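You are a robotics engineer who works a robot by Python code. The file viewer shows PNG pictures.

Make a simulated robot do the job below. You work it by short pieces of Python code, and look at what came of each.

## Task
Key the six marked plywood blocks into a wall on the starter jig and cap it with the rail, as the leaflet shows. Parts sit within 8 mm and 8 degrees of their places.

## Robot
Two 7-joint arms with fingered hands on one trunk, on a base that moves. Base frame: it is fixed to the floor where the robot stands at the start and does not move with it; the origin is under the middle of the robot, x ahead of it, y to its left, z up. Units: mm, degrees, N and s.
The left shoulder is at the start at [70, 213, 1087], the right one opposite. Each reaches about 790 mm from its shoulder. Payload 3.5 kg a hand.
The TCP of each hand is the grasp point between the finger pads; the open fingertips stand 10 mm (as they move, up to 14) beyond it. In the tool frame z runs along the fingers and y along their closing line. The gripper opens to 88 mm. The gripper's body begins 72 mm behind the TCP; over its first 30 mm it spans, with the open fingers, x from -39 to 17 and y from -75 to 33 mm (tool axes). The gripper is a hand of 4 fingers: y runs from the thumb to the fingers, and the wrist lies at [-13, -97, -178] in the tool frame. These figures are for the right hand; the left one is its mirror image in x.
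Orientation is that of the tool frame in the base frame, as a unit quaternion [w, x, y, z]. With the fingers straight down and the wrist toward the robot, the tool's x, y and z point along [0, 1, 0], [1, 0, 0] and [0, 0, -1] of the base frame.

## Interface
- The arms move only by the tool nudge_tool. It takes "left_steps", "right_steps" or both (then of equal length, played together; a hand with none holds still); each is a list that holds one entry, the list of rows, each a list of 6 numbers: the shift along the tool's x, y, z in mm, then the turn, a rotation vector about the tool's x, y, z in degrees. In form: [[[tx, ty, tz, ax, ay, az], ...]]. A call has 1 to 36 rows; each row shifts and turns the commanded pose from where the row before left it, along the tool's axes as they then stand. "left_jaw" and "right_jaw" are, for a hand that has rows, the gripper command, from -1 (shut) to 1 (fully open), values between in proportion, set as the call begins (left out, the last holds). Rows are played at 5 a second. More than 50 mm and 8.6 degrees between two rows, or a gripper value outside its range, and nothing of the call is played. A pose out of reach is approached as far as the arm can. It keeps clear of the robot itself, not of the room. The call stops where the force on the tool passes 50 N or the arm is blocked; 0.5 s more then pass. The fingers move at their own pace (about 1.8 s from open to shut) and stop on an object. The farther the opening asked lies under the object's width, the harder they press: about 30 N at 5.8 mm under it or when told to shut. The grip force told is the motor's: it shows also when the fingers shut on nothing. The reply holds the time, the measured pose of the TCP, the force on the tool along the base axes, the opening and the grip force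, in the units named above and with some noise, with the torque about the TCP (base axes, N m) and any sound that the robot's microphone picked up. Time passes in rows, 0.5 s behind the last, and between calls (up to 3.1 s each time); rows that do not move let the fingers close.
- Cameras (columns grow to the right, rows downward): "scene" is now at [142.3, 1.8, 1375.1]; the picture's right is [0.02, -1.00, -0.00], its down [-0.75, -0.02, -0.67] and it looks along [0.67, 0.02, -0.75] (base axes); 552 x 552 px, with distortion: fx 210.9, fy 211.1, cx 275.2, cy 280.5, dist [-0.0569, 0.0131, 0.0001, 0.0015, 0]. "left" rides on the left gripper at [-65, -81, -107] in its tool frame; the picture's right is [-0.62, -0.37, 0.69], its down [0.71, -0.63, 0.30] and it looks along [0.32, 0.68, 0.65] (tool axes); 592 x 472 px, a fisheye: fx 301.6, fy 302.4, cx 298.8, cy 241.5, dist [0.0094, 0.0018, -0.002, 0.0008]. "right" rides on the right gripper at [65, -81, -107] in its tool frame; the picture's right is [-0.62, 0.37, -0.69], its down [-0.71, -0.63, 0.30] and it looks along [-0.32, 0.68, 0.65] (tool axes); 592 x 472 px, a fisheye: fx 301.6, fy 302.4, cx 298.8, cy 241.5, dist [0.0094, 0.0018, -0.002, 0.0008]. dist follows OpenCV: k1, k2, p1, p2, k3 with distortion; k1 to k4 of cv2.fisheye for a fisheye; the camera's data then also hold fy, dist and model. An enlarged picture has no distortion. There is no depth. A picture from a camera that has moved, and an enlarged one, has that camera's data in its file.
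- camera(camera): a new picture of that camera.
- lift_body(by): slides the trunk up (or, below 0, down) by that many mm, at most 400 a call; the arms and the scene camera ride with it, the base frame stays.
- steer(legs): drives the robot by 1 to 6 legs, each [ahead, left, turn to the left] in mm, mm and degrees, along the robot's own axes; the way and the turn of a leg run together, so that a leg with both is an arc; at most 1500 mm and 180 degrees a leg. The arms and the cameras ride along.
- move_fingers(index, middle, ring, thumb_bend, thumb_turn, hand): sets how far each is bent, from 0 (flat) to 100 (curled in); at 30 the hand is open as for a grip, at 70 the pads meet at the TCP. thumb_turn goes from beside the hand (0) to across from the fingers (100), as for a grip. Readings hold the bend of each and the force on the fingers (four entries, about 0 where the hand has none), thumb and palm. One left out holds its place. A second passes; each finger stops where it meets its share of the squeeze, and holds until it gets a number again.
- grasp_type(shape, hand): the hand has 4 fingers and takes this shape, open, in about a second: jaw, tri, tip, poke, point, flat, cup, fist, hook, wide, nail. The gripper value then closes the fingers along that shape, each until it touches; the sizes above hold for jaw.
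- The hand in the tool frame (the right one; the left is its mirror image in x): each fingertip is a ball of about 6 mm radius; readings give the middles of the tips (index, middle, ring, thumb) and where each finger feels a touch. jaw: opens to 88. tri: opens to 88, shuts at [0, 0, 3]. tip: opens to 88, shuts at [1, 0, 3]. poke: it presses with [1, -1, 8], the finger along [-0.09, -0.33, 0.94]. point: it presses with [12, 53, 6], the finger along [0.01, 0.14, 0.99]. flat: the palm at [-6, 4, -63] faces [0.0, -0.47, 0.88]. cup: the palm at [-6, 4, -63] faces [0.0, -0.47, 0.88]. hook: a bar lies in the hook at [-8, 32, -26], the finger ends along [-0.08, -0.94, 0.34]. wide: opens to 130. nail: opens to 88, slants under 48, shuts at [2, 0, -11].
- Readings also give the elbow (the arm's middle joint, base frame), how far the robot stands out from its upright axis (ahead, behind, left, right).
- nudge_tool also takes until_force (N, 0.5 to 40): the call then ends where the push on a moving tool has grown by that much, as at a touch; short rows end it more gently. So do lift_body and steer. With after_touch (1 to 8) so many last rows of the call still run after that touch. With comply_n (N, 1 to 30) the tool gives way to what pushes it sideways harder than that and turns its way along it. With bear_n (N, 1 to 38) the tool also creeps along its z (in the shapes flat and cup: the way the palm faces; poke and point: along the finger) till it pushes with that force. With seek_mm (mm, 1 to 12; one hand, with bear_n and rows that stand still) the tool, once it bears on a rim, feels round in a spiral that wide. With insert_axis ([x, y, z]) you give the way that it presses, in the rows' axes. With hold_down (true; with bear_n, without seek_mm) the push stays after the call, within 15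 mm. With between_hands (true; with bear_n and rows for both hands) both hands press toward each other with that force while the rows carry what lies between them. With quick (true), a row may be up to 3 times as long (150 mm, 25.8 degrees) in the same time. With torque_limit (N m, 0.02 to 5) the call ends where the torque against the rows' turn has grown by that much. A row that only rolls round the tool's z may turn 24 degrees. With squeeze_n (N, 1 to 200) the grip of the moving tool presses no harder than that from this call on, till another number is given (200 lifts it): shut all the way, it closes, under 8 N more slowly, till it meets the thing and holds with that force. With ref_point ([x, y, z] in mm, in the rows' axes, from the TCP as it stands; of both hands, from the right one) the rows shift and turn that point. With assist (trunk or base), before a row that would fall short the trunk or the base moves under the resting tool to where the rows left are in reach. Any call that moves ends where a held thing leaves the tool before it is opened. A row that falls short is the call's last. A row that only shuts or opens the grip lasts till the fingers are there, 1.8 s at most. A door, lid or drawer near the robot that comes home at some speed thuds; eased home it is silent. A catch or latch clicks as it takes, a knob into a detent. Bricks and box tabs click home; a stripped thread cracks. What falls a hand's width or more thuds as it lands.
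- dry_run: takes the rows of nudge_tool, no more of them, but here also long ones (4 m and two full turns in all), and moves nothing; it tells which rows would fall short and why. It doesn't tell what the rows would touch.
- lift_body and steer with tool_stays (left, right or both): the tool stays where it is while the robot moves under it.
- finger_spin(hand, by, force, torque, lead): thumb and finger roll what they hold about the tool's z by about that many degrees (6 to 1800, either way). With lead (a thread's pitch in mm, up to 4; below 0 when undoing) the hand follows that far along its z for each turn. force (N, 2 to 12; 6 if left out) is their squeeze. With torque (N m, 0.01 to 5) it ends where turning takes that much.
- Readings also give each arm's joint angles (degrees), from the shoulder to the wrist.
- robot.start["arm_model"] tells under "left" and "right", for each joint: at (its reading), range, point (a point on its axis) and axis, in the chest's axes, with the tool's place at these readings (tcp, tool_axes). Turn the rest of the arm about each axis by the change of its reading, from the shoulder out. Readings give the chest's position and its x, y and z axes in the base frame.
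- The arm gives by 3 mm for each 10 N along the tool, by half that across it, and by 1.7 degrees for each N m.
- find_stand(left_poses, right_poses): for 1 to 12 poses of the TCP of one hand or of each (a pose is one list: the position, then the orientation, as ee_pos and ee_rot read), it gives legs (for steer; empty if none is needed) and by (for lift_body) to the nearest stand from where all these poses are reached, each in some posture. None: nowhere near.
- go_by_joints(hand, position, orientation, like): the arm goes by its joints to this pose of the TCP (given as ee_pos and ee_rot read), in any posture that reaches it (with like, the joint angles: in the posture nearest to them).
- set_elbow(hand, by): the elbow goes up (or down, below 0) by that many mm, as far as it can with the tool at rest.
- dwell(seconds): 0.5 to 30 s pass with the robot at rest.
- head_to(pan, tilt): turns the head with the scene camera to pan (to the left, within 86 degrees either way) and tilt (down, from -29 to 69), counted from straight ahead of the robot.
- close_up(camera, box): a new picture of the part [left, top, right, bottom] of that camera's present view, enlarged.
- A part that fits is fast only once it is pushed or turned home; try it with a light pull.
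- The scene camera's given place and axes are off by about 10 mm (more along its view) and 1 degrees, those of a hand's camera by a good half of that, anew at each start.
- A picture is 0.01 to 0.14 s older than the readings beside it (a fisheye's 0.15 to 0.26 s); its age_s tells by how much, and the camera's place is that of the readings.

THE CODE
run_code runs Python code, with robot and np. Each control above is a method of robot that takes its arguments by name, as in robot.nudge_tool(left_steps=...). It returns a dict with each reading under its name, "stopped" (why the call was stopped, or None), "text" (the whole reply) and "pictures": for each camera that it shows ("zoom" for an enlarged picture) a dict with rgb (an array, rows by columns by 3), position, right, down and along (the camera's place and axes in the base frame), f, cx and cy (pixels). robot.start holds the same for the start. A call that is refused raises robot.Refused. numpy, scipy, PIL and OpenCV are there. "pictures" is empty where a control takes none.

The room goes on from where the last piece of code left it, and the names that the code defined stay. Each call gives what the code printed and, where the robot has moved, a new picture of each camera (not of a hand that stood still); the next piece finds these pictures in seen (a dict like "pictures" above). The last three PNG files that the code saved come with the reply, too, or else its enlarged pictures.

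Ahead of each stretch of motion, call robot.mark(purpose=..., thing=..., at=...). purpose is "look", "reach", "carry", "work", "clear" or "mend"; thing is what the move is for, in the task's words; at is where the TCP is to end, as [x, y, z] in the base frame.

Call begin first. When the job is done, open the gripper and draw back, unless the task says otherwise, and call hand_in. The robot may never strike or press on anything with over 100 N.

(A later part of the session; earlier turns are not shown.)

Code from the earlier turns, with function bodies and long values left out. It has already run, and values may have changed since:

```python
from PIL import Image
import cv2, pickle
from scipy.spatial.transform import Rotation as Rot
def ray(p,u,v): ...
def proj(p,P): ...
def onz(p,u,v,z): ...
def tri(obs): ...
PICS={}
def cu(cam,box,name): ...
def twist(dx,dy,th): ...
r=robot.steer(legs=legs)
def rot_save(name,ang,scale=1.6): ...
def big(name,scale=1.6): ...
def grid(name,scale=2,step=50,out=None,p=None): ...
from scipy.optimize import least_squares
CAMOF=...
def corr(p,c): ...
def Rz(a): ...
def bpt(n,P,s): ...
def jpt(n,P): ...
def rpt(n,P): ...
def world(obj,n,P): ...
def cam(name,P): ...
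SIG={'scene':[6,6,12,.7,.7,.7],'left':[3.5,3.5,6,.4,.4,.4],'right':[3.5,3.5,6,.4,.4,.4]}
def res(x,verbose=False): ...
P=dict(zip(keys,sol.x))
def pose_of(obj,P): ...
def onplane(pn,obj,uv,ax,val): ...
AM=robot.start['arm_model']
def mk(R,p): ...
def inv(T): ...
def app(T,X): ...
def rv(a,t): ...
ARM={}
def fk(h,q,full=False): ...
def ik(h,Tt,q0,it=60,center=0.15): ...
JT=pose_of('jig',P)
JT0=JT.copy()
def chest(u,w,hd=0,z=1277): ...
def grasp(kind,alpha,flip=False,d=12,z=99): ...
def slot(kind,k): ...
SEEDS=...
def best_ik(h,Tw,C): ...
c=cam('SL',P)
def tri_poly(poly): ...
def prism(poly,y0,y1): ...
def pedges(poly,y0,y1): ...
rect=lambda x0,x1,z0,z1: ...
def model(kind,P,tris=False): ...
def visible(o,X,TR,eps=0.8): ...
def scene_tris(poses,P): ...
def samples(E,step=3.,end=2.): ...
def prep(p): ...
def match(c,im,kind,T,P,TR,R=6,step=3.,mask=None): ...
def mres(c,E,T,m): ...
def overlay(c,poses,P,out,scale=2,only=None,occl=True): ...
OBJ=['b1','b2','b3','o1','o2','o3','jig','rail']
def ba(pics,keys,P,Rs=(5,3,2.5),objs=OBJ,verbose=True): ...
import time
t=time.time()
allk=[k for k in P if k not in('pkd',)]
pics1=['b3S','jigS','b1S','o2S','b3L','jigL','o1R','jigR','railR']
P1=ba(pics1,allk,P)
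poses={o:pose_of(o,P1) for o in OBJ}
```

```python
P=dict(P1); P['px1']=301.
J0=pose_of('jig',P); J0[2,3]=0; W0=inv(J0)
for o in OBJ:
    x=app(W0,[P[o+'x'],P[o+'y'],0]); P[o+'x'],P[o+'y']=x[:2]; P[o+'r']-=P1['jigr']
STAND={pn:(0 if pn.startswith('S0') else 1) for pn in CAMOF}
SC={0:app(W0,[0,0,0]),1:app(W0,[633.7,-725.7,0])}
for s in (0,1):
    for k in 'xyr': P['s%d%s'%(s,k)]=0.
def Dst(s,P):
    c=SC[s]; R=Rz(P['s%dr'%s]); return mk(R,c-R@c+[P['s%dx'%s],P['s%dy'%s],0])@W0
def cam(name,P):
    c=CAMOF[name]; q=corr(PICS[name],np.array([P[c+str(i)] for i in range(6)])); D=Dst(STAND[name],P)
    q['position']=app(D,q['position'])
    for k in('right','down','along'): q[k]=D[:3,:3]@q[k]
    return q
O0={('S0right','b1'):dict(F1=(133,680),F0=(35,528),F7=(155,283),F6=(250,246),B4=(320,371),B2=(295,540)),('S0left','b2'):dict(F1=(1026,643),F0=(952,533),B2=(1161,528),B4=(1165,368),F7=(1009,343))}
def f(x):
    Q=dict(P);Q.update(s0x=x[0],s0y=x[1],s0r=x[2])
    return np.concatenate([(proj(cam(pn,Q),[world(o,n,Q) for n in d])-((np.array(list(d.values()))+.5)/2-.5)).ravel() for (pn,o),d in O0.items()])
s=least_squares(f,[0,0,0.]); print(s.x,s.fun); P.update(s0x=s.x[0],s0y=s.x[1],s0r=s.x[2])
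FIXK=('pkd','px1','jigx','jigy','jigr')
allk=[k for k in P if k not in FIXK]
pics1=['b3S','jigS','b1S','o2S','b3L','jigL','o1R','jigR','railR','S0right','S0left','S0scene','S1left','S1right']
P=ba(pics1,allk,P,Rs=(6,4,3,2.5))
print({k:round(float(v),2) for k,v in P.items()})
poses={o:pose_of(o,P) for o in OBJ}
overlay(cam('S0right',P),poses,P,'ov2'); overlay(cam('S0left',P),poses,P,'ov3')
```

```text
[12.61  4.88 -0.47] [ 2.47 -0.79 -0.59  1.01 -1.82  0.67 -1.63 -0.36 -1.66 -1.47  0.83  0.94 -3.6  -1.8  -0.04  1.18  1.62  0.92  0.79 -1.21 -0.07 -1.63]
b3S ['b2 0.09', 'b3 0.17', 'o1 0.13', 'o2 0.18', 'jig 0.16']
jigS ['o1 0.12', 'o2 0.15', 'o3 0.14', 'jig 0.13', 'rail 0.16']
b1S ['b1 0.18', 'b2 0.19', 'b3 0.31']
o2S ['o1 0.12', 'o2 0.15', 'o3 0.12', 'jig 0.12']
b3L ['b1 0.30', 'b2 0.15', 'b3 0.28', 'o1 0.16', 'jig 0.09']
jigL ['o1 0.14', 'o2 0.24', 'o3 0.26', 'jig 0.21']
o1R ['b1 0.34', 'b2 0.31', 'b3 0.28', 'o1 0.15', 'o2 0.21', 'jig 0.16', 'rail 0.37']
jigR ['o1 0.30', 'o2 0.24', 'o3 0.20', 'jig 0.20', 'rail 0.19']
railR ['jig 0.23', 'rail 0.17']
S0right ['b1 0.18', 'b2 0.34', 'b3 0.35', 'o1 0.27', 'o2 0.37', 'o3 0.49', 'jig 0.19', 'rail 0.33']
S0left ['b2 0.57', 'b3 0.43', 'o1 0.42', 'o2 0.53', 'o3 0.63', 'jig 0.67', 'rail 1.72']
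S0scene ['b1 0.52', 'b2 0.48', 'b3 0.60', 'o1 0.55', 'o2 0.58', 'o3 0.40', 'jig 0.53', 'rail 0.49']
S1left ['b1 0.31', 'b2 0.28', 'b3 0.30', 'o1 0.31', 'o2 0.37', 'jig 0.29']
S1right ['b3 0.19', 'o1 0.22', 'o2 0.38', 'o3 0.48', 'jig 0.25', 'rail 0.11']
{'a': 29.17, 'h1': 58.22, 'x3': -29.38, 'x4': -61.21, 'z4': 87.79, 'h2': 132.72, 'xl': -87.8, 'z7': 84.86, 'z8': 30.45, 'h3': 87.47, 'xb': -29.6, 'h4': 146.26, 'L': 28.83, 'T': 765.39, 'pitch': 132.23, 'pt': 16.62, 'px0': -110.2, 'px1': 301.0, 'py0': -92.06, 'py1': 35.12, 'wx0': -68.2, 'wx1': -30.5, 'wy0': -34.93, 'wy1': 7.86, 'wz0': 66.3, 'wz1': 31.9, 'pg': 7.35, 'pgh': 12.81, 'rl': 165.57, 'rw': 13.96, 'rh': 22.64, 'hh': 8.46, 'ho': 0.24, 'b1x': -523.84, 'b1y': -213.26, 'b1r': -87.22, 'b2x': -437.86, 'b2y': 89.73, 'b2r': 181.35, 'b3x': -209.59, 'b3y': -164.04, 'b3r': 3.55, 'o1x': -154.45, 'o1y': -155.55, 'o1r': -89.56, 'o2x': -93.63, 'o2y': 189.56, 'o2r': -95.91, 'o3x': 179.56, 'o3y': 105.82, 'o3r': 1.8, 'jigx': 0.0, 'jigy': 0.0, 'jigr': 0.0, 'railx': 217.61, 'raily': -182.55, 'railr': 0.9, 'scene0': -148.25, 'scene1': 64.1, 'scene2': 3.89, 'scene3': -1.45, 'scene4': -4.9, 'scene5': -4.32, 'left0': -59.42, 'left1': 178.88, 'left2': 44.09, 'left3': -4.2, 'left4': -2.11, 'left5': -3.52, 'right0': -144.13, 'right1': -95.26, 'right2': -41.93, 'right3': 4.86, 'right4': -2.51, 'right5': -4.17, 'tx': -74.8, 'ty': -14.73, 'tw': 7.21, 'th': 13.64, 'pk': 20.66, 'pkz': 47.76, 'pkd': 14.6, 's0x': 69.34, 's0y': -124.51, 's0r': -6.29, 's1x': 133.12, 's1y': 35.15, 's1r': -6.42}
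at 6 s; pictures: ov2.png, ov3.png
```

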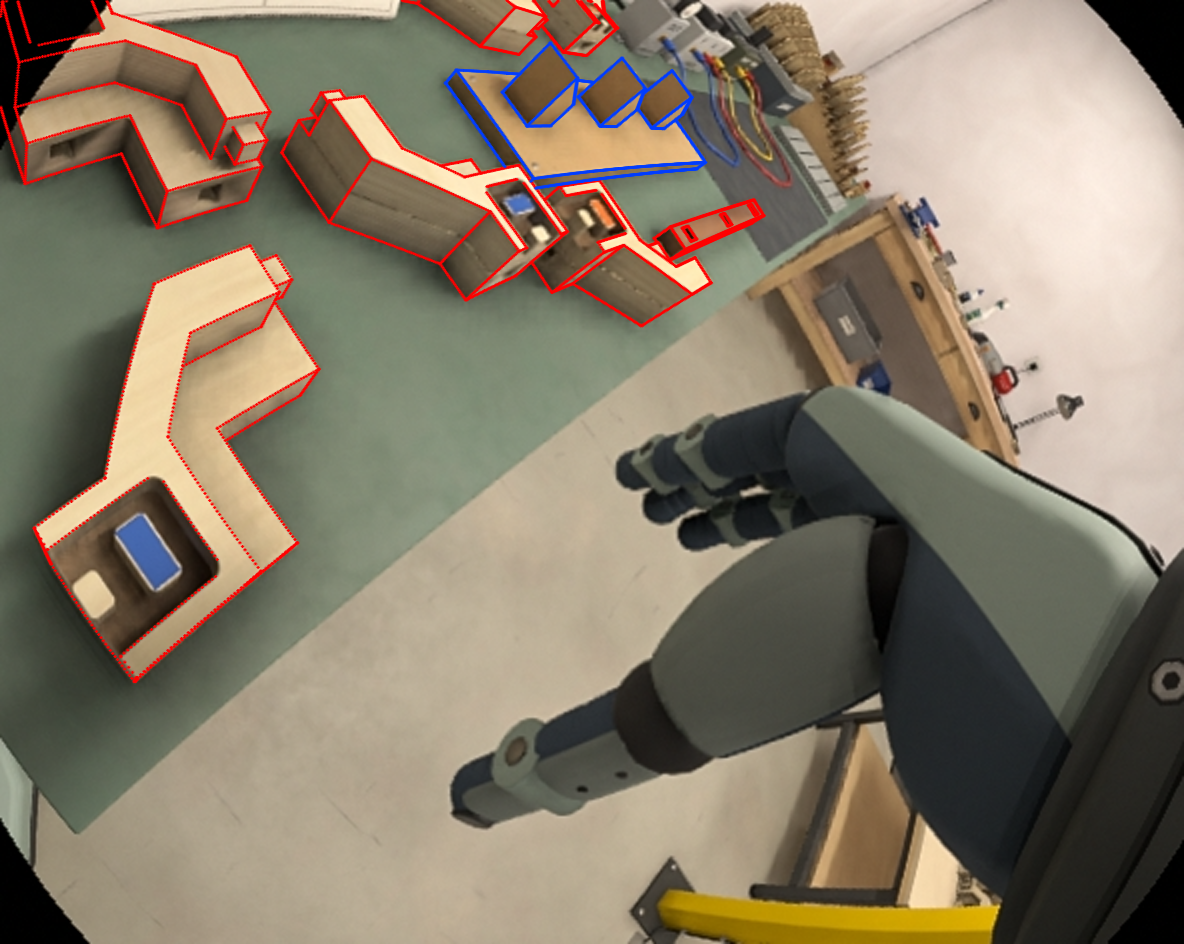

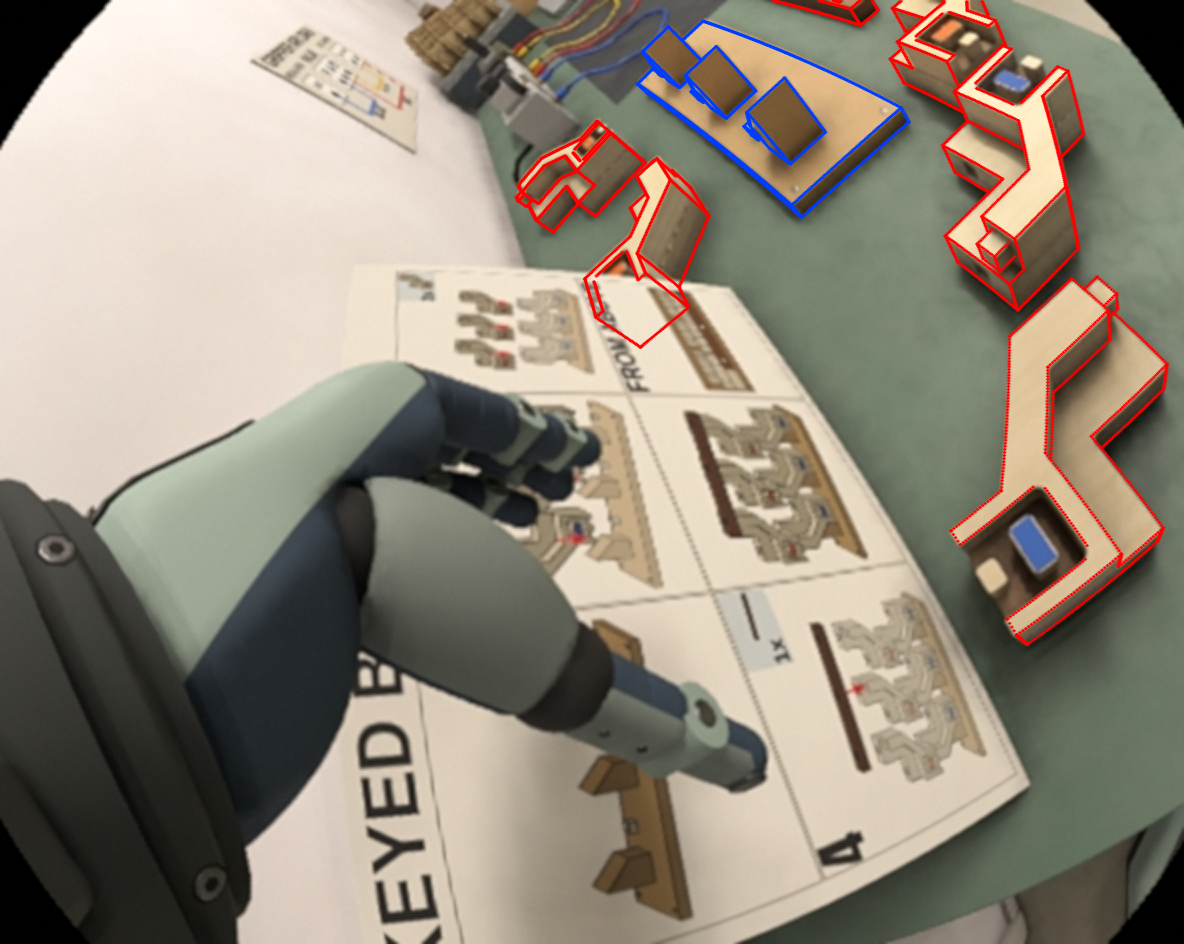

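```python
for pn in ['S1right','o1R','jigR','railR','mortR','S1scene','b3S','jigS']: print(pn,PICS[pn]['position'],[round(float(x),4) for x in PICS[pn]['along']])
P=dict(P1); P['px1']=301.
for o in OBJ:
    x=app(W0,[P[o+'x'],P[o+'y'],0]); P[o+'x'],P[o+'y']=x[:2]; P[o+'r']-=P1['jigr']
P.update(s0x=12.6,s0y=4.9,s0r=-0.47,s1x=0.,s1y=0.,s1r=0.)
SHOT={pn:'%s%d'%(CAMOF[pn],STAND[pn]) for pn in CAMOF}
def cam(name,P):
    c=CAMOF[name]; sh=SHOT[name]
    q=corr(PICS[name],np.array([P[c+str(i)]+P.get('n_%s_%d'%(sh,i),0.) for i in range(6)])); D=Dst(STAND[name],P)
    q['position']=app(D,q['position'])
    for k in('right','down','along'): q[k]=D[:3,:3]@q[k]
    return q
NS=[.4,.4,.4,.08,.08,.08]
def gn(fun,x0,prior_mu,prior_sig,it=6,c=1.0):
    x=np.array(x0,float)
    for _ in range(it):
        r=fun(x); J=np.stack([(fun(x+np.eye(len(x))[i]*0.01)-r)/0.01 for i in range(len(x))],1)
        w=1/(1+(r/c)**2)
        H=J.T@(J*w[:,None])/WSC+np.diag(1/prior_sig**2); g=J.T@(w*r)/WSC+(x-prior_mu)/prior_sig**2
        dx=-np.linalg.solve(H,g); x+=dx
        if np.abs(dx).max()<0.005: break
    return x,np.sqrt(np.diag(np.linalg.inv(H)))
WSC=4.0
def ba(pics,keys,P,Rs=(5,3,2.5),objs=OBJ,verbose=True,noise=True,posef=None):
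    P=dict(P); keys=list(keys); posef=posef or (lambda o,Q,pn:pose_of(o,Q))
    if noise:
        for sh in sorted(set(SHOT[p] for p in pics)):
            for i in range(6): k='n_%s_%d'%(sh,i); P.setdefault(k,0.); keys.append(k)
    mu=[];sg=[]
    for k in keys:
        if k.startswith('n_'): mu.append(0);sg.append(NS[int(k[-1])])
        elif k[:-1] in SIG: mu.append(0);sg.append(SIG[k[:-1]][int(k[-1])])
        else: mu.append(P[k]);sg.append(20.)
    mu,sg=np.array(mu,float),np.array(sg,float)
    for R in Rs:
        M=[]
        for pn in pics:
            poses={o:posef(o,P,pn) for o in objs}; poses={o:T for o,T in poses.items() if T is not None}; TR=scene_tris(poses,P)
            c=cam(pn,P); im=prep(PICS[pn]); raw='model' in PICS[pn]
            for o in poses:
                m=match(c,im,o[0],poses[o],P,TR,R=(max(2,R*0.6) if raw else R),step=6. if raw else 4.)
                if m and len(m['I'])>=8: M.append((pn,o,m))
        def f(x,v=False):
            Q=dict(P);Q.update(zip(keys,x)); E={k:model(k,Q) for k in set(o[0] for o in objs)}; C={pn:cam(pn,Q) for pn in pics}
            out=[mres(C[pn],E[o[0]],posef(o,Q,pn),m)/0.5 for pn,o,m in M]
            if v:
                d={}
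                for (pn,o,m),e in zip(M,out): d.setdefault(pn,[]).append('%s %.2f(%d)'%(o,np.median(np.abs(e))*0.5,len(e)))
                for pn in d: print(pn,d[pn])
            return np.concatenate(out)
        x,sd=gn(f,[P[k] for k in keys],mu,sg,it=4,c=max(1.2,R/2.5))
        P.update(zip(keys,x))
    if verbose: f(x,True)
    ba.sd=dict(zip(keys,sd))
    return P
allk=[k for k in P if k not in FIXK]
P=ba(pics1,allk,P,Rs=(6,4,3,2.5))
print({k:round(float(v),2) for k,v in P.items()})
print({k:round(float(ba.sd[k]),2) for k in ['T','pitch']+['right%d'%i for i in range(6)]})
```

```text
S1right [ 916.  -402.2 1078.6] [0.4361, 0.6158, -0.6563]
o1R [ 916.  -402.2 1078.6] [0.4361, 0.6158, -0.6563]
jigR [ 916.  -402.2 1078.6] [0.4361, 0.6158, -0.6563]
railR [ 916.  -402.2 1078.6] [0.4361, 0.6158, -0.6563]
mortR [ 916.  -402.2 1078.6] [0.4361, 0.6158, -0.6563]
S1scene [ 661.3 -584.7 1374.9] [0.0969, 0.6578, -0.7469]
b3S [ 661.3 -584.7 1374.9] [0.0969, 0.6578, -0.7469]
jigS [ 661.3 -584.7 1374.9] [0.0969, 0.6578, -0.7469]
b3S ['b2 0.11(14)', 'b3 0.16(237)', 'o1 0.13(303)', 'o2 0.18(114)', 'jig 0.16(264)']
jigS ['o1 0.12(244)', 'o2 0.15(289)', 'o3 0.12(273)', 'jig 0.15(612)', 'rail 0.18(167)']
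b1S ['b1 0.17(343)', 'b2 0.19(291)', 'b3 0.36(34)']
o2S ['o1 0.13(10)', 'o2 0.15(291)', 'o3 0.11(272)', 'jig 0.12(489)']
b3L ['b1 0.33(64)', 'b2 0.18(24)', 'b3 0.27(264)', 'o1 0.16(52)', 'jig 0.13(102)']
jigL ['o1 0.14(80)', 'o2 0.18(270)', 'o3 0.21(274)', 'jig 0.16(443)']
o1R ['b1 0.21(20)', 'b2 0.26(278)', 'b3 0.20(253)', 'o1 0.15(324)', 'o2 0.22(310)', 'jig 0.17(450)', 'rail 0.34(23)']
jigR ['o1 0.31(117)', 'o2 0.23(308)', 'o3 0.17(191)', 'jig 0.21(549)', 'rail 0.17(105)']
railR ['jig 0.22(136)', 'rail 0.12(253)']
S0right ['b1 0.19(186)', 'b2 0.29(157)', 'b3 0.28(176)', 'o1 0.15(140)', 'o2 0.30(47)', 'o3 0.59(53)', 'jig 0.14(340)', 'rail 0.25(206)']
S0left ['b2 0.16(165)', 'b3 0.21(215)', 'o1 0.23(81)', 'o2 0.27(137)', 'o3 0.36(190)', 'jig 0.25(448)', 'rail 0.42(9)']
S0scene ['b1 0.18(164)', 'b2 0.20(181)', 'b3 0.29(142)', 'o1 0.27(134)', 'o2 0.30(123)', 'o3 0.32(177)', 'jig 0.12(357)', 'rail 0.36(208)']
S1left ['b1 0.33(183)', 'b2 0.24(187)', 'b3 0.31(168)', 'o1 0.31(38)', 'o2 0.34(168)', 'jig 0.28(186)']
S1right ['b3 0.16(102)', 'o1 0.21(208)', 'o2 0.40(202)', 'o3 0.50(140)', 'jig 0.24(372)', 'rail 0.09(165)']
{'a': 29.21, 'h1': 58.29, 'x3': -29.42, 'x4': -61.26, 'z4': 87.84, 'h2': 132.85, 'xl': -87.88, 'z7': 84.96, 'z8': 30.48, 'h3': 87.55, 'xb': -29.61, 'h4': 146.41, 'L': 28.85, 'T': 808.13, 'pitch': 132.31, 'pt': 16.55, 'px0': -110.37, 'px1': 301.0, 'py0': -92.29, 'py1': 35.06, 'wx0': -68.3, 'wx1': -30.62, 'wy0': -35.16, 'wy1': 7.62, 'wz0': 66.42, 'wz1': 32.04, 'pg': 7.43, 'pgh': 12.74, 'rl': 165.48, 'rw': 13.94, 'rh': 22.75, 'hh': 8.47, 'ho': 0.45, 'b1x': -524.5, 'b1y': -213.53, 'b1r': -87.24, 'b2x': -438.4, 'b2y': 89.49, 'b2r': 181.39, 'b3x': -209.84, 'b3y': -164.35, 'b3r': 3.55, 'o1x': -154.63, 'o1y': -155.88, 'o1r': -89.56, 'o2x': -93.84, 'o2y': 189.57, 'o2r':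 -95.91, 'o3x': 179.57, 'o3y': 105.61, 'o3r': 1.81, 'jigx': 0.0, 'jigy': 0.0, 'jigr': 0.0, 'railx': 217.44, 'raily': -182.91, 'railr': 0.92, 'scene0': -2.11, 'scene1': 2.75, 'scene2': 0.34, 'scene3': -1.42, 'scene4': -0.69, 'scene5': 0.63, 'left0': 0.27, 'left1': -0.09, 'left2': -2.14, 'left3': 0.15, 'left4': -0.18, 'left5': 0.57, 'right0': 0.85, 'right1': -0.71, 'right2': 2.18, 'right3': 0.44, 'right4': -0.53, 'right5': 0.09, 'tx': -74.87, 'ty': -14.75, 'tw': 7.21, 'th': 13.66, 'pk': 20.68, 'pkz': 47.8, 'pkd': 14.6, 's0x': 12.01, 's0y': -0.17, 's0r': 0.12, 's1x': 0.15, 's1y': 0.27, 's1r': 0.01, 'n_left0_0': -0.06, 'n_left0_1': -0.49, 'n_left0_2': -0.0, 'n_left0_3': -0.13, 'n_left0_4': -0.03, 'n_left0_5': -0.1, 'n_left1_0': 0.06, 'n_left1_1': 0.49, 'n_left1_2': -0.01, 'n_left1_3': 0.13, 'n_left1_4': 0.02, 'n_left1_5': 0.13, 'n_right0_0': -0.34, 'n_right0_1': -0.02, 'n_right0_2': 0.07, 'n_right0_3': -0.02, 'n_right0_4': -0.02, 'n_right0_5': 0.02, 'n_right1_0': 0.35, 'n_right1_1': 0.01, 'n_right1_2': -0.06, 'n_right1_3': 0.04, 'n_right1_4': 0.0, 'n_right1_5': -0.01, 'n_scene0_0': -0.12, 'n_scene0_1': 0.29, 'n_scene0_2': -0.06, 'n_scene0_3': -0.06, 'n_scene0_4': 0.01, 'n_scene0_5': 0.09, 'n_scene1_0': 0.11, 'n_scene1_1': -0.28, 'n_scene1_2': 0.06, 'n_scene1_3': 0.04, 'n_scene1_4': -0.02, 'n_scene1_5': -0.08}
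{'T': 3.14, 'pitch': 0.32, 'right0': 2.41, 'right1': 2.46, 'right2': 3.54, 'right3': 0.18, 'right4': 0.1, 'right5': 0.17}
at 6 s; pictures: none, as the robot has not moved
```

```python
from scipy.spatial.transform import Slerp
CUR=1; LAST=r
def chest(u,w,hd=0,z=1230): return mk(Rz(90+hd),[u,w,0])@mk(np.eye(3),[3,0,z])
def slot(kind,k): return mk(np.eye(3),[k*P['pitch']+(0 if kind=='b' else P['tx']),-14.5+(0 if kind=='b' else P['ty']-14.5),P['T']+P['pt']+(0 if kind=='b' else P['h2'])])
def tcp(h='right',r=None):
    r=r or LAST; q=r[h+'_ee_rot']; return Dst(CUR,P)@mk(Rot.from_quat([q[1],q[2],q[3],q[0]]).as_matrix(),r[h+'_ee_pos'])
def base(r=None):
    r=r or LAST; x,y,hd=r['robot x, y, heading']; T=Dst(CUR,P)@mk(Rz(hd),[x,y,0]); return T
def sh(T,d): T=T.copy(); T[:3,3]+=d; return T
def back(T,d): return T@mk(np.eye(3),[0,0,-d])
def lerp(A,B,s): return mk(A[:3,:3]@Rot.from_rotvec(s*Rot.from_matrix(A[:3,:3].T@B[:3,:3]).as_rotvec()).as_matrix(),A[:3,3]*(1-s)+B[:3,3]*s)
def dist(A,B): return np.linalg.norm(A[:3,3]-B[:3,3]),np.degrees(Rot.from_matrix(A[:3,:3].T@B[:3,:3]).magnitude())
def path(W,v=38,om=7.6,blend=0.45,ease=2.5):
    # polyline with quadratic corner blends, resampled with soft start and end
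    cost=lambda A,B:max(dist(A,B)[0]/v,dist(A,B)[1]/om,1e-6)
    D=[W[0]]; cur=W[0]
    for i in range(1,len(W)):
        if i<len(W)-1:
            a=lerp(W[i],W[i-1],blend); b=lerp(W[i],W[i+1],blend)
            D+=[lerp(cur,a,s) for s in np.linspace(0,1,21)[1:]]+[lerp(lerp(a,W[i],s),lerp(W[i],b,s),s) for s in np.linspace(0,1,21)[1:]]; cur=b
        else: D+=[lerp(cur,W[i],s) for s in np.linspace(0,1,21)[1:]]
    c=np.r_[0,np.cumsum([cost(D[i],D[i+1]) for i in range(len(D)-1)])]; tot=c[-1]
    for n in range(1,200):
        sp=np.minimum(1,np.minimum(np.arange(n)+1,np.arange(n)[::-1]+0.7)/ease)
        if sp.sum()>=tot: break
    ss=np.cumsum(sp)/sp.sum()*tot; out=[]
    for s in ss:
        i=min(np.searchsorted(c,s,side='right')-1,len(D)-2); out.append(lerp(D[i],D[i+1],min(1,(s-c[i])/(c[i+1]-c[i]))))
    return out
def rows(T0,Ts):
    out=[]
    for T in Ts:
        d=inv(T0)@T; out.append([round(float(x),3) for x in np.r_[d[:3,3],np.degrees(Rot.from_matrix(d[:3,:3]).as_rotvec())]]); T0=T
    return out
def sim(Ts,C,q,h='right'):
    worst=(0,0,999)
    for T in Ts:
        q,ep,er,m=ik(h,inv(C)@T,q,it=14,center=0.1); worst=(max(worst[0],ep),max(worst[1],er),min(worst[2],m))
    return q,np.round(worst,1)
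print(tcp(),base())
for o,al,us,ws in [('b3',15,(-400,-330,-260),(-590,-550,-510)),('b3',20,(-400,-330,-260),(-590,-550,-510)),('b2',25,(-800,-730,-660),(-620,-560)),('b1',25,(-600,-500,-400),(-620,-560))]:
    s=''
    for u in us:
        for w in ws:
            b=best_ik('right',pose_of(o,P)@grasp('b',al),chest(u,w)); s+=' (%d,%d):%d'%(u,w,b[0])
    print(o,al,s,b[1].round())
for al in (15,25):
  for u in (-330,-260,-190,-100):
    for w in (-680,-620,-560):
        b=best_ik('right',slot('b',0)@grasp('b',al),chest(u,w)); print(al,u,w,round(b[0]),b[1].round())
```

```text
[[  -1.     -0.02   -0.     92.63]
 [  -0.02    1.     -0.   -236.09]
 [   0.     -0.     -1.    969.9 ]
 [   0.      0.      0.      1.  ]] [[  -0.02   -1.      0.   -187.5 ]
 [   1.     -0.02    0.   -691.22]
 [   0.      0.      1.      0.  ]
 [   0.      0.      0.      1.  ]]
b3 15  (-400,-590):33 (-400,-550):33 (-400,-510):33 (-330,-590):26 (-330,-550):27 (-330,-510):28 (-260,-590):18 (-260,-550):21 (-260,-510):23 [ 97.   1.  28.  74. -12. -36. -76.]
b3 20  (-400,-590):32 (-400,-550):33 (-400,-510):33 (-330,-590):25 (-330,-550):27 (-330,-510):28 (-260,-590):14 (-260,-550):20 (-260,-510):22 [ 94.  -0.  27.  68. -15. -43. -71.]
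b2 25  (-800,-620):41 (-800,-560):43 (-730,-620):34 (-730,-560):35 (-660,-620):27 (-660,-560):28 [101.   6.  20.  86.  55.  13.  90.]
b1 25  (-600,-620):37 (-600,-560):26 (-500,-620):36 (-500,-560):24 (-400,-620):32 (-400,-560):31 [ 91.  15.  47. 112.  18.  49. -10.]
15 -330 -680 12 [ 42.  52. 116.  76.   1. -17. 160.]
15 -330 -620 13 [  93.   35.    2.   82.  -71.   14. -157.]
15 -330 -560 5 [ 57.  71.  74. 103. -29.  -7. 167.]
15 -260 -680 13 [ 43.  47. 114.  81.  -1.  -7. 159.]
15 -260 -620 12 [  94.   24.    0.   88.  -72.   26. -159.]
15 -260 -560 12 [ 49.  64.  85. 109. -26.   4. 160.]
15 -190 -680 19 [  93.   -2.  -17.   73.  -65.   46. -126.]
15 -190 -620 13 [ 45.  48.  99.  98. -14.   9. 159.]
15 -190 -560 14 [ 54.  54.  78. 110. -30.  15. 158.]
15 -100 -680 22 [ 43.  26. 115.  80.  -2.  10. 150.]
15 -100 -620 21 [ 42.  34. 105.  95. -12.  18. 151.]
15 -100 -560 22 [ 46.  39.  87. 107. -28.  25. 150.]
25 -330 -680 19 [  94.   22.   -9.   65.  -65.   16. -125.]
25 -330 -620 18 [ 100.   30.   -5.   85.  -66.   13. -145.]
25 -330 -560 12 [ 103.   38.   -5.  101.  -67.   11. -160.]
25 -260 -680 22 [  97.   11.  -12.   73.  -62.   26. -124.]
25 -260 -620 19 [ 101.   19.   -6.   91.  -65.   25. -144.]
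25 -260 -560 10 [ 102.   28.   -2.  106.  -68.   23. -162.]
25 -190 -680 26 [  99.    3.   -8.   77.  -55.   33. -120.]
25 -190 -620 22 [ 102.    7.   -5.   94.  -62.   36. -138.]
25 -190 -560 13 [ 101.   16.    1.  108.  -67.   36. -159.]
25 -100 -680 21 [  99.   -2.    6.   78.  -39.   34. -119.]
25 -100 -620 21 [ 103.   -2.    5.   93.  -47.   43. -129.]
25 -100 -560 20 [ 102.   -3.    3.  106.  -60.   51. -145.]
at 6 s; pictures: none, as the robot has not moved
```

```python
def rep(X): return [round(float(v),1) for v in app(inv(Dst(CUR,P)),X)]
def show(r,h='right'):
    T=tcp(h,r)
    print('t',r['clock'],'stop:',r['stopped'],'| tcp',T[:3,3],'F',Dst(CUR,P)[:3,:3]@r[h+'_force'],'Tq',Dst(CUR,P)[:3,:3]@r[h+'_torque'],'w',r[h+'_grip_width'],'gf',r[h+'_gripper_force'])
    print('  fingers',r[h+'_finger forces'],'tips',r[h+'_fingertips'],'q',r[h+'_joint angles'],'chest z',r['chest position'][2])
    known=('clock','left_','right_','trunk','robot x','stands','chest','head pan')
    ex=[l for l in r['text'].split('\n') if not l.startswith(known) or any(k in l for k in('touch','mean'))]
    if ex: print('  ',ex)
def new_stand(r):
    global CUR,LAST
    D=Dst(CUR,P); s=max(SC)+1; x,y,hd=r['robot x, y, heading']; c=app(W0,[x,y,0]); SC[s]=c
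    A=D@inv(W0); P['s%dr'%s]=float(np.degrees(np.arctan2(A[1,0],A[0,0]))); P['s%dx'%s],P['s%dy'%s]=(app(A,c)-c)[:2]
    CUR=s; LAST=r
def drive(u,w,hd=0,via=()):
    B=base(); legs=[]
    for (uu,ww,hh) in list(via)+[(u,w,hd)]:
        G=mk(Rz(90+hh),[uu,ww,0]); d=inv(B)@G; th=np.degrees(np.arctan2(d[1,0],d[0,0]))
        legs.append([round(x,1) for x in twist(d[0,3],d[1,3],th if abs(th)>1.5 or len(via) else 0)]); B=G
    r=robot.steer(legs=legs); new_stand(r); print(legs,'->',base()[:2,3],'hd',np.degrees(np.arctan2(base()[1,0],base()[0,0]))-90); show(r); return r
NSHOT=[0]
def snap(camn,name,box=None,pts=None,pad=8,shot=None):
    if pts is not None:
        p=robot.camera(camera=camn)['pictures'][camn]; reg(name+'_raw',camn,p)
        uv=proj(cam(name+'_raw',P),pts); H,W=p['rgb'].shape[:2]
        box=[max(0,uv[:,0].min()-pad),max(0,uv[:,1].min()-pad),min(W,uv[:,0].max()+pad),min(H,uv[:,1].max()+pad)]
    p=robot.close_up(camera=camn,box=[int(b) for b in box])['pictures']['zoom'] if box is not None else robot.camera(camera=camn)['pictures'][camn]
    reg(name,camn,p); return name
def reg(name,camn,p):
    PICS[name]=p; CAMOF[name]=camn; STAND[name]=CUR; SHOT[name]='%s%d_%d'%(camn,CUR,int(LAST['clock']*10))
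G_b3=grasp('b',22); Tg=pose_of('b3',P)@G_b3
robot.mark(purpose='reach',thing='first blue block',at=rep(Tg[:3,3]))
LAST=robot.lift_body(by=143); show(LAST)
r=drive(-270,-600)
```

```text
t 8.7 stop: None | tcp [  91.22 -235.65 1113.8 ] F [ 1.31  0.05 -0.5 ] Tq [ 0.04 -0.02  0.05] w 87.7 gf 0.0
  fingers [0.0, 0.0, 0.0, 0.0, 0.1, 0.0] tips [[4.8, 49.1, 2.6], [-9.0, 50.2, 3.3], [-22.5, 49.6, 0.2], [0.4, -50.0, 0.5]] q [167.5, 3.1, -20.3, 130.5, -13.4, -1.3, -15.4] chest z 1228.8
[[93.0, 80.4, 0.0]] -> [-266.16 -599.88] hd 0.8380520181806048
t 10.6 stop: None | tcp [   8.19 -147.51 1114.2 ] F [-0.49  0.42  0.  ] Tq [ 0.   -0.01  0.01] w 87.7 gf 0.0
  fingers [0.0, 0.1, 0.1, 0.0, 0.1, 0.1] tips [[4.8, 49.1, 2.6], [-9.0, 50.2, 3.3], [-22.5, 49.6, 0.2], [0.4, -50.0, 0.5]] q [167.7, 3.0, -20.4, 130.6, -13.4, -1.3, -15.4] chest z 1228.8
at 11 s; pictures: scene, right, left
```

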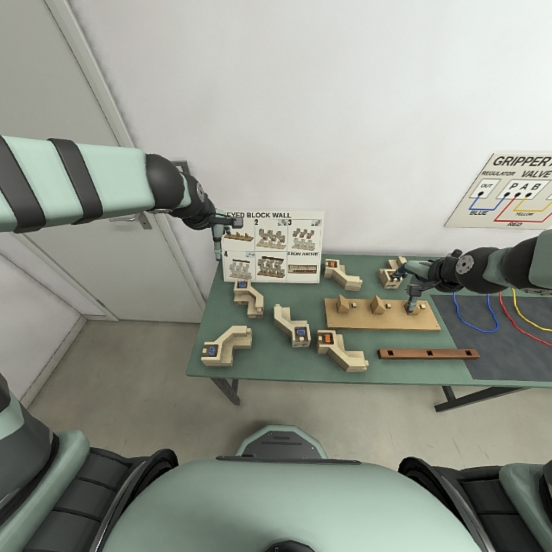

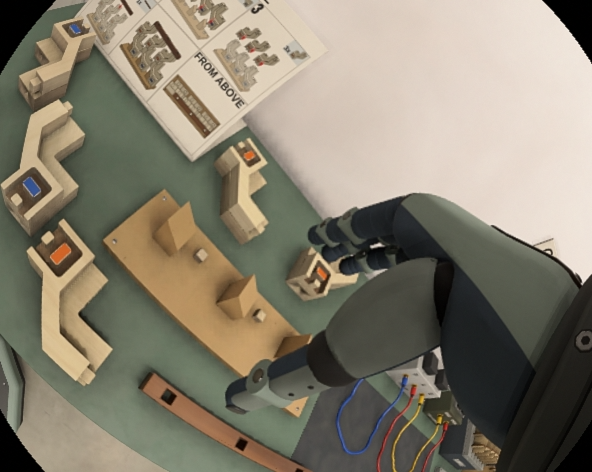

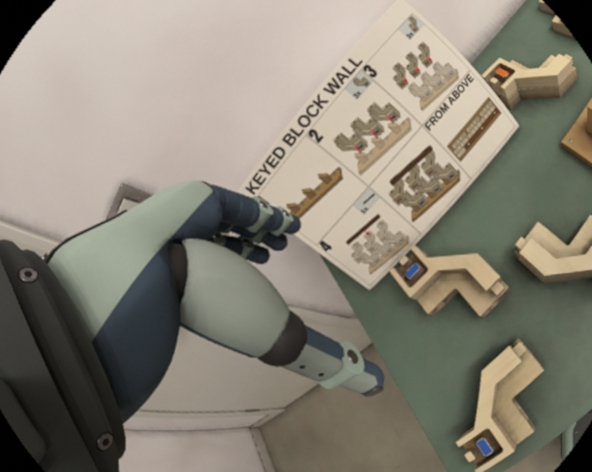

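```python
def skeys(s=None): s=CUR if s is None else s; return ['s%d%s'%(s,k) for k in 'xyr']
def coarse(pn,objs,rng=24,posef=None):
    posef=posef or (lambda o,Q,pn:pose_of(o,Q))
    poses={o:posef(o,P,pn) for o in objs}; TR=scene_tris(poses,P); c=cam(pn,P); X=[]
    for o,T in poses.items():
        E=model(o[0],P); I,S=samples(E,5.); X.append(app(T,E[I,0]*(1-S[:,None])+E[I,1]*S[:,None]))
    X=np.concatenate(X); X=X[visible(c['position'],X,TR)]
    im=prep(PICS[pn]); g=np.sqrt((cv2.Sobel(im,cv2.CV_32F,1,0)**2+cv2.Sobel(im,cv2.CV_32F,0,1)**2).sum(2)); g=cv2.GaussianBlur(np.minimum(g,120),(0,0),1.5)
    best=(-1,); kx,ky,kr=skeys(); ctr=X.mean(0)
    for dr in (-1,-.5,0,.5,1):
      Xr=(X-ctr)@Rz(-dr).T+ctr
      for dx in np.arange(-rng,rng+1,2.):
        for dy in np.arange(-rng,rng+1,2.):
            uv=proj(c,Xr-[dx,dy,0]).round().astype(int); ok=(uv[:,0]>=0)&(uv[:,0]<g.shape[1])&(uv[:,1]>=0)&(uv[:,1]<g.shape[0])
            s=g[uv[ok,1],uv[ok,0]].sum()
            if s>best[0]: best=(s,dx,dy,dr)
    _,dx,dy,dr=best
    A=mk(Rz(dr),ctr-Rz(dr)@ctr+Rz(dr)@[dx,dy,0])@Dst(CUR,P)@inv(W0); cc=SC[CUR]
    P[kr]=float(np.degrees(np.arctan2(A[1,0],A[0,0]))); P[kx],P[ky]=(app(A,cc)-cc)[:2]
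    print('coarse',dx,dy,dr)
snap('scene','c2a',[265,285,385,385]); snap('scene','c2b',[320,250,450,375]); snap('right','r2a',[0,90,150,260]); snap('right','r2b',[90,170,290,370]); snap('left','l2a')
coarse('c2a',OBJ)
pics2=['c2a','c2b','r2a','r2b','l2a']
P=ba(pics2,skeys(),P,Rs=(6,4,2.5)); print([round(P[k],2) for k in skeys()], base()[:2,3])
Tg=pose_of('b3',P)@G_b3; T0=tcp()
Tpre=back(Tg,75)
Ts=path([T0,lerp(T0,sh(back(Tg,150),[30,-20,20]),1.0),Tpre]); print(len(Ts))
rw=rows(T0,Ts)
print(robot.dry_run(right_steps=[rw])['text'])
Tp=slot('b',0)@G_b3
Ts2=path([T0,Tpre,Tg,sh(Tg,[0,0,130]),sh(Tp,[0,-80,70]),sh(Tp,[0,0,35]),Tp],v=80,om=16)
print(len(Ts2)); print(robot.dry_run(right_steps=[rows(T0,Ts2)])['text'])
```

```text
coarse 2.0 -2.0 0
c2a ['b3 0.23(254)', 'o1 0.19(295)', 'o2 0.15(127)', 'o3 0.27(20)', 'jig 0.13(429)', 'rail 0.20(31)']
c2b ['o1 0.17(234)', 'o2 0.15(295)', 'o3 0.20(225)', 'jig 0.14(720)', 'rail 0.14(227)']
r2a ['b2 0.33(225)', 'b3 0.19(300)', 'o1 0.16(130)', 'jig 0.17(72)']
r2b ['o1 0.32(81)', 'o2 0.21(252)', 'jig 0.16(478)', 'rail 0.22(18)']
l2a ['b1 0.59(188)', 'b2 0.37(189)', 'b3 0.26(96)', 'o2 0.56(174)', 'o3 0.96(29)', 'jig 0.17(30)']
[np.float64(2.93), np.float64(1.98), np.float64(0.14)] [-263.37 -598.16]
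16
right hand would fall short: row 14 (row 14: the arm would meet the robot's body; short by 25.0 mm and 1.0 degrees; no clear posture reaches the last pose from here; it does with the base 100.0 mm ahead and 0.0 to the left; it does with the tool turned by [24.0, 17.0, -8.0] degrees about the base axes; with assist the robot looks for a place from which the rows are in reach)
right fingertips at the last pose, as now bent (base frame): [[603.0, -70.0, 924.0], [604.0, -58.0, 918.0], [606.0, -44.0, 915.0], [702.0, -78.0, 923.0]]
16
right hand would fall short: row 7 (row 7: the arm is stretched; short by 8.0 mm and 2.0 degrees; another posture of the arm reaches the last pose; with assist the robot looks for a place from which the rows are in reach)
right fingertips at the last pose, as now bent (base frame): [[820.0, -93.0, 919.0], [820.0, -86.0, 932.0], [821.0, -84.0, 946.0], [918.0, -111.0, 924.0]]
at 11 s; pictures: scene, 036_zoom.png, 037_zoom.png, 038_zoom.png
```

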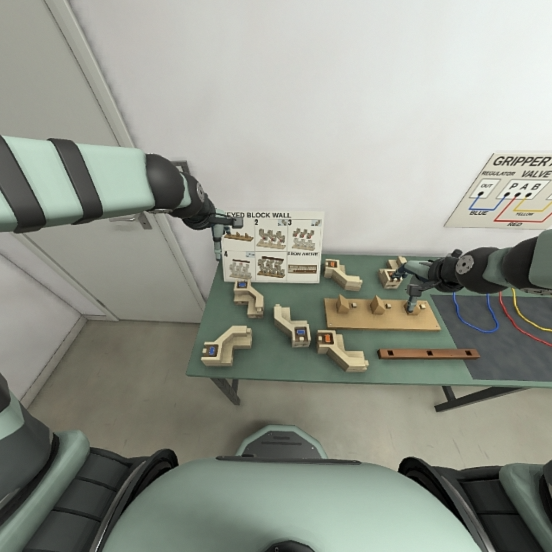

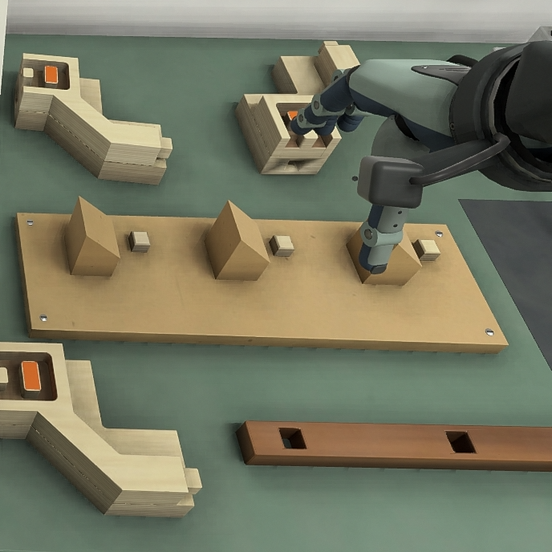

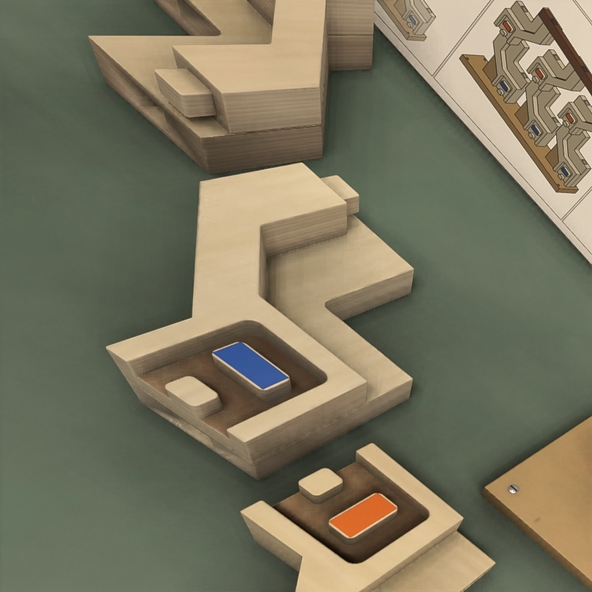

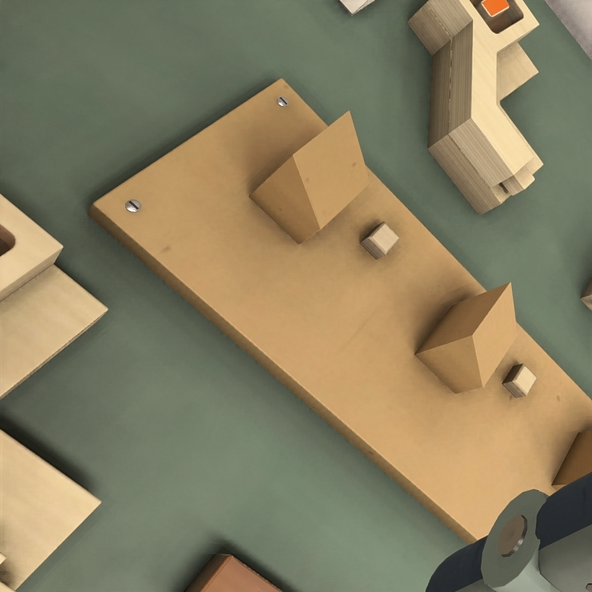

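```python
def pose7(T):
    A=inv(Dst(CUR,P))@T; q=Rot.from_matrix(A[:3,:3]).as_quat(); return [round(float(x),4) for x in np.r_[A[:3,3],q[3],q[:3]]]
def dry(W,T0=None,v=70,om=14,h='right'):
    T0=tcp(h) if T0 is None else T0; Ts=path([T0]+W,v=v,om=om,ease=1); t=robot.dry_run(**{h+'_steps':[rows(T0,Ts)]})['text']
    return '%d rows: '%len(Ts)+t.split('\n')[0][:330]
for al in (0,5,10,15):
    G=grasp('b',al); Tg=pose_of('b3',P)@G; Tp=slot('b',0)@G
    print(al,dry([sh(back(Tg,140),[40,-30,10]),back(Tg,60),Tg]))
    print(al,dry([sh(back(Tg,140),[40,-30,10]),back(Tg,60),Tg,sh(Tg,[0,0,130]),sh(Tp,[0,-80,70]),sh(Tp,[0,0,35]),Tp]))
for al in (10,15,22):
    G=grasp('b',al); Tg=pose_of('b3',P)@G; Tp=slot('b',0)@G
    print(al,robot.find_stand(right_poses=[pose7(x) for x in (back(Tg,75),Tg,sh(Tg,[0,0,80]),Tp,sh(Tp,[0,0,40]))])['text'])
```

```text
0 9 rows: every row is in reach
0 18 rows: right hand would fall short: row 15, 16, 17, 18 (row 15: joint 5, 7 at its end (1 is at the shoulder); short by 5.0 mm and 2.0 degrees; another posture of the arm reaches the last pose; with assist the robot looks for a place from which the rows are in reach)
5 9 rows: every row is in reach
5 18 rows: right hand would fall short: row 16, 17, 18 (row 16: joint 5, 7 at its end (1 is at the shoulder); short by 23.0 mm and 11.0 degrees; another posture of the arm reaches the last pose; with assist the robot looks for a place from which the rows are in reach)
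10 9 rows: every row is in reach
10 18 rows: right hand would fall short: row 16, 17 (row 16: joint 5, 7 at its end (1 is at the shoulder); short by 11.0 mm and 5.0 degrees; another posture of the arm reaches the last pose; with assist the robot looks for a place from which the rows are in reach)
15 9 rows: every row is in reach
15 18 rows: every row is in reach
10 legs: [[75.0, 0.0, 0.0]]
by: -100.0
15 legs: [[150.0, 0.0, 0.0]]
by: 0.0
22 legs: [[150.0, 0.0, 0.0]]
by: 0.0
at 11 s; pictures: scene
```

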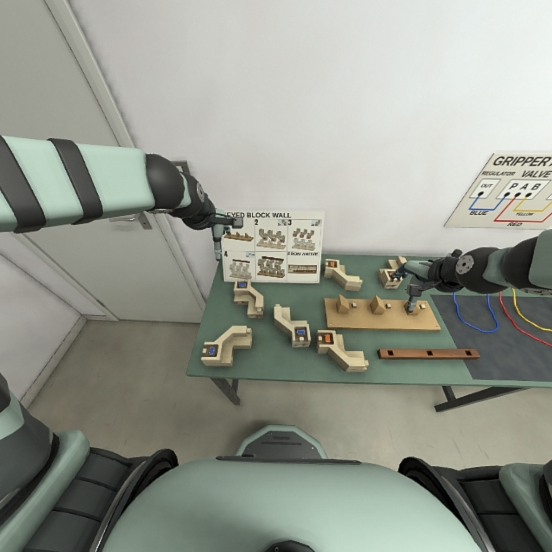

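```python
CMD={}
def move(W,jaw=None,v=38,om=7.6,ease=2.5,blend=0.45,hold=0,h='right',T0=None,check=True,**kw):
    global LAST
    T0=tcp(h) if T0 is None else T0; Ts=path([T0]+W,v=v,om=om,ease=ease,blend=blend); rw=rows(T0,Ts)+[[0.]*6]*hold
    if check:
        t=robot.dry_run(**{h+'_steps':[rw[:36]]})['text'].split('\n')[0]
        if 'every row' not in t: print('NOT MOVED',t); return None
    for i in range(0,len(rw),36):
        a={h+'_steps':[rw[i:i+36]]}; a.update(kw)
        if jaw is not None: a[h+'_jaw']=jaw
        LAST=robot.nudge_tool(**a)
        if LAST['stopped']: break
    show(LAST,h); print('  rows',len(rw),'err to goal',(tcp(h)[:3,3]-W[-1][:3,3]),round(dist(tcp(h),W[-1])[1],2)); return LAST
G=grasp('b',15); Tg=pose_of('b3',P)@G
robot.mark(purpose='reach',thing='first blue block',at=rep(Tg[:3,3]))
move([sh(back(Tg,140),[40,-30,10]),back(Tg,55)],jaw=0.25)
```

```text
t 15.1 stop: None | tcp [-290.83  -57.87  906.8 ] F [ 0.45 -0.22  0.4 ] Tq [-0.02 -0.01 -0.02] w 55.8 gf 0.1
  fingers [0.1, 0.0, 0.1, 0.0, 0.0, 0.0] tips [[5.2, 33.0, 3.0], [-8.8, 32.8, 3.1], [-23.0, 33.5, 0.0], [-0.3, -33.9, 2.9]] q [88.8, -3.5, 20.8, 35.2, -36.2, -60.5, -51.4] chest z 1227.8
   ["right joints allow a turn about the tool's z of: [80.0, -10.0]"]
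  rows 16 err to goal [ 0.27 -1.93 -0.16] 0.13
at 15 s; pictures: scene, right
```

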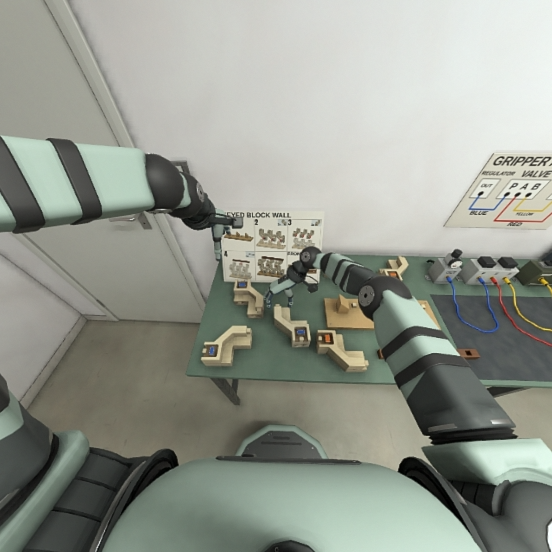

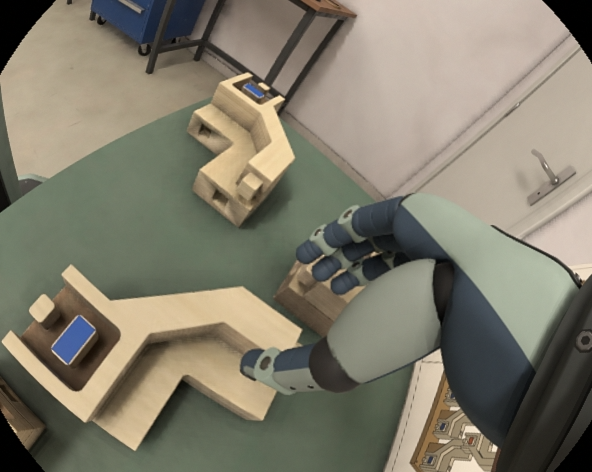

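```python
snap('right','r3'); snap('right','r3a',[0,240,250,465]); snap('right','r3b',[170,60,320,235]); snap('scene','c3a',[225,270,330,360])
P0_=dict(P)
ck=['right%d'%i for i in range(6)]
allk=[k for k in P if k not in FIXK and not k.startswith('n_')]
t=time.time()
P=ba(['b3S','jigS','b1S','o2S','b3L','jigL','o1R','jigR','railR','S0right','S0left']+pics2+['r3','r3b'],allk,P,Rs=(9,5,3,2.5))
print(time.time()-t,{k:round(float(v),2) for k,v in P.items() if not k.startswith('n_')})
print({k:round(float(ba.sd[k]),2) for k in ['T','pitch']+ck}); print({k:round(float(v),2) for k,v in P.items() if k.startswith('n_right')})
poses={o:pose_of(o,P) for o in OBJ}
overlay(cam('r3',P),poses,P,'ov1')
print(tcp()[:3,3], (pose_of('b3',P)@G)[:3,3], (inv(tcp())@pose_of('b3',P)@G)[:3,3])
```

```text
b3S ['b2 0.09(13)', 'b3 0.16(240)', 'o1 0.13(306)', 'o2 0.18(115)', 'jig 0.17(265)']
jigS ['o1 0.11(246)', 'o2 0.16(292)', 'o3 0.14(278)', 'jig 0.14(616)', 'rail 0.17(169)']
b1S ['b1 0.18(347)', 'b2 0.18(292)', 'b3 0.36(35)']
o2S ['o1 0.15(10)', 'o2 0.17(294)', 'o3 0.12(276)', 'jig 0.13(492)']
b3L ['b1 0.32(64)', 'b2 0.21(23)', 'b3 0.24(266)', 'o1 0.18(53)', 'jig 0.12(106)']
jigL ['o1 0.22(80)', 'o2 0.19(271)', 'o3 0.21(281)', 'jig 0.17(448)']
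o1R ['b1 0.30(20)', 'b2 0.28(280)', 'b3 0.21(256)', 'o1 0.15(327)', 'o2 0.23(311)', 'jig 0.19(458)', 'rail 0.34(25)']
jigR ['o1 0.32(117)', 'o2 0.20(311)', 'o3 0.13(195)', 'jig 0.18(557)', 'rail 0.16(107)']
railR ['jig 0.23(136)', 'rail 0.12(256)']
S0right ['b1 0.18(187)', 'b2 0.28(157)', 'b3 0.25(175)', 'o1 0.16(141)', 'o2 0.26(48)', 'o3 0.55(53)', 'jig 0.17(342)', 'rail 0.24(206)']
S0left ['b2 0.21(167)', 'b3 0.22(217)', 'o1 0.23(80)', 'o2 0.28(138)', 'o3 0.36(190)', 'jig 0.26(448)']
c2a ['b3 0.12(258)', 'o1 0.15(298)', 'o2 0.17(126)', 'o3 0.28(20)', 'jig 0.12(436)', 'rail 0.24(33)']
c2b ['o1 0.13(239)', 'o2 0.14(299)', 'o3 0.14(227)', 'jig 0.14(727)', 'rail 0.16(231)']
r2a ['b2 0.34(226)', 'b3 0.15(304)', 'o1 0.16(132)', 'jig 0.17(73)']
r2b ['o1 0.29(81)', 'o2 0.18(250)', 'jig 0.12(483)', 'rail 0.16(20)']
l2a ['b1 0.38(190)', 'b2 0.27(190)', 'b3 0.22(99)', 'o2 0.29(176)', 'o3 1.12(30)', 'jig 0.10(29)']
r3 ['b1 0.57(200)', 'b2 0.38(48)', 'b3 0.30(143)', 'o1 0.29(20)']
r3b ['b1 0.70(144)']
33.58183217048645 {'a': 29.82, 'h1': 59.51, 'x3': -30.01, 'x4': -62.58, 'z4': 89.68, 'h2': 135.66, 'xl': -89.71, 'z7': 86.78, 'z8': 31.14, 'h3': 89.42, 'xb': -30.22, 'h4': 149.5, 'L': 29.46, 'T': 800.35, 'pitch': 135.13, 'pt': 16.9, 'px0': -112.74, 'px1': 301.0, 'py0': -94.22, 'py1': 35.69, 'wx0': -69.74, 'wx1': -31.31, 'wy0': -35.96, 'wy1': 7.83, 'wz0': 67.75, 'wz1': 32.74, 'pg': 7.59, 'pgh': 12.95, 'rl': 169.02, 'rw': 14.24, 'rh': 23.22, 'hh': 8.69, 'ho': 0.44, 'b1x': -535.67, 'b1y': -218.15, 'b1r': -87.24, 'b2x': -447.78, 'b2y': 91.25, 'b2r': 181.42, 'b3x': -214.34, 'b3y': -167.83, 'b3r': 3.55, 'o1x': -157.93, 'o1y': -159.22, 'o1r': -89.54, 'o2x': -95.83, 'o2y': 193.49, 'o2r': -95.94, 'o3x': 183.32, 'o3y': 107.74, 'o3r': 1.8, 'jigx': 0.0, 'jigy': 0.0, 'jigr': 0.0, 'railx': 222.0, 'raily':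 -186.72, 'railr': 0.93, 'scene0': -7.35, 'scene1': 3.76, 'scene2': -6.9, 'scene3': -1.43, 'scene4': -0.74, 'scene5': 0.48, 'left0': -3.51, 'left1': 4.2, 'left2': 1.81, 'left3': 0.05, 'left4': -0.17, 'left5': 0.48, 'right0': -0.63, 'right1': -0.76, 'right2': 3.91, 'right3': 0.47, 'right4': -0.58, 'right5': -0.01, 'tx': -76.43, 'ty': -15.11, 'tw': 7.35, 'th': 13.93, 'pk': 21.14, 'pkz': 48.84, 'pkd': 14.6, 's0x': 0.82, 's0y': -5.23, 's0r': 0.05, 's1x': 0.39, 's1y': -6.08, 's1r': -0.11, 's2r': 0.01, 's2x': 1.24, 's2y': -2.79}
{'T': 2.66, 'pitch': 0.27, 'right0': 1.71, 'right1': 1.35, 'right2': 1.64, 'right3': 0.14, 'right4': 0.08, 'right5': 0.15}
{'n_right0_0': -0.33, 'n_right0_1': 0.23, 'n_right0_2': -0.24, 'n_right0_3': -0.01, 'n_right0_4': -0.0, 'n_right0_5': 0.05, 'n_right1_0': 0.26, 'n_right1_1': 0.26, 'n_right1_2': -0.48, 'n_right1_3': 0.09, 'n_right1_4': -0.0, 'n_right1_5': -0.0, 'n_right2_106_0': -0.18, 'n_right2_106_1': -0.28, 'n_right2_106_2': 1.07, 'n_right2_106_3': -0.03, 'n_right2_106_4': -0.1, 'n_right2_106_5': -0.11, 'n_right2_151_0': 0.24, 'n_right2_151_1': -0.22, 'n_right2_151_2': -0.33, 'n_right2_151_3': -0.03, 'n_right2_151_4': 0.08, 'n_right2_151_5': 0.07}
[-291.26  -62.58  906.8 ] [-294.73  -73.63  846.66] [-5.2   4.05 60.89]
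at 15 s; pictures: ov1.png
```

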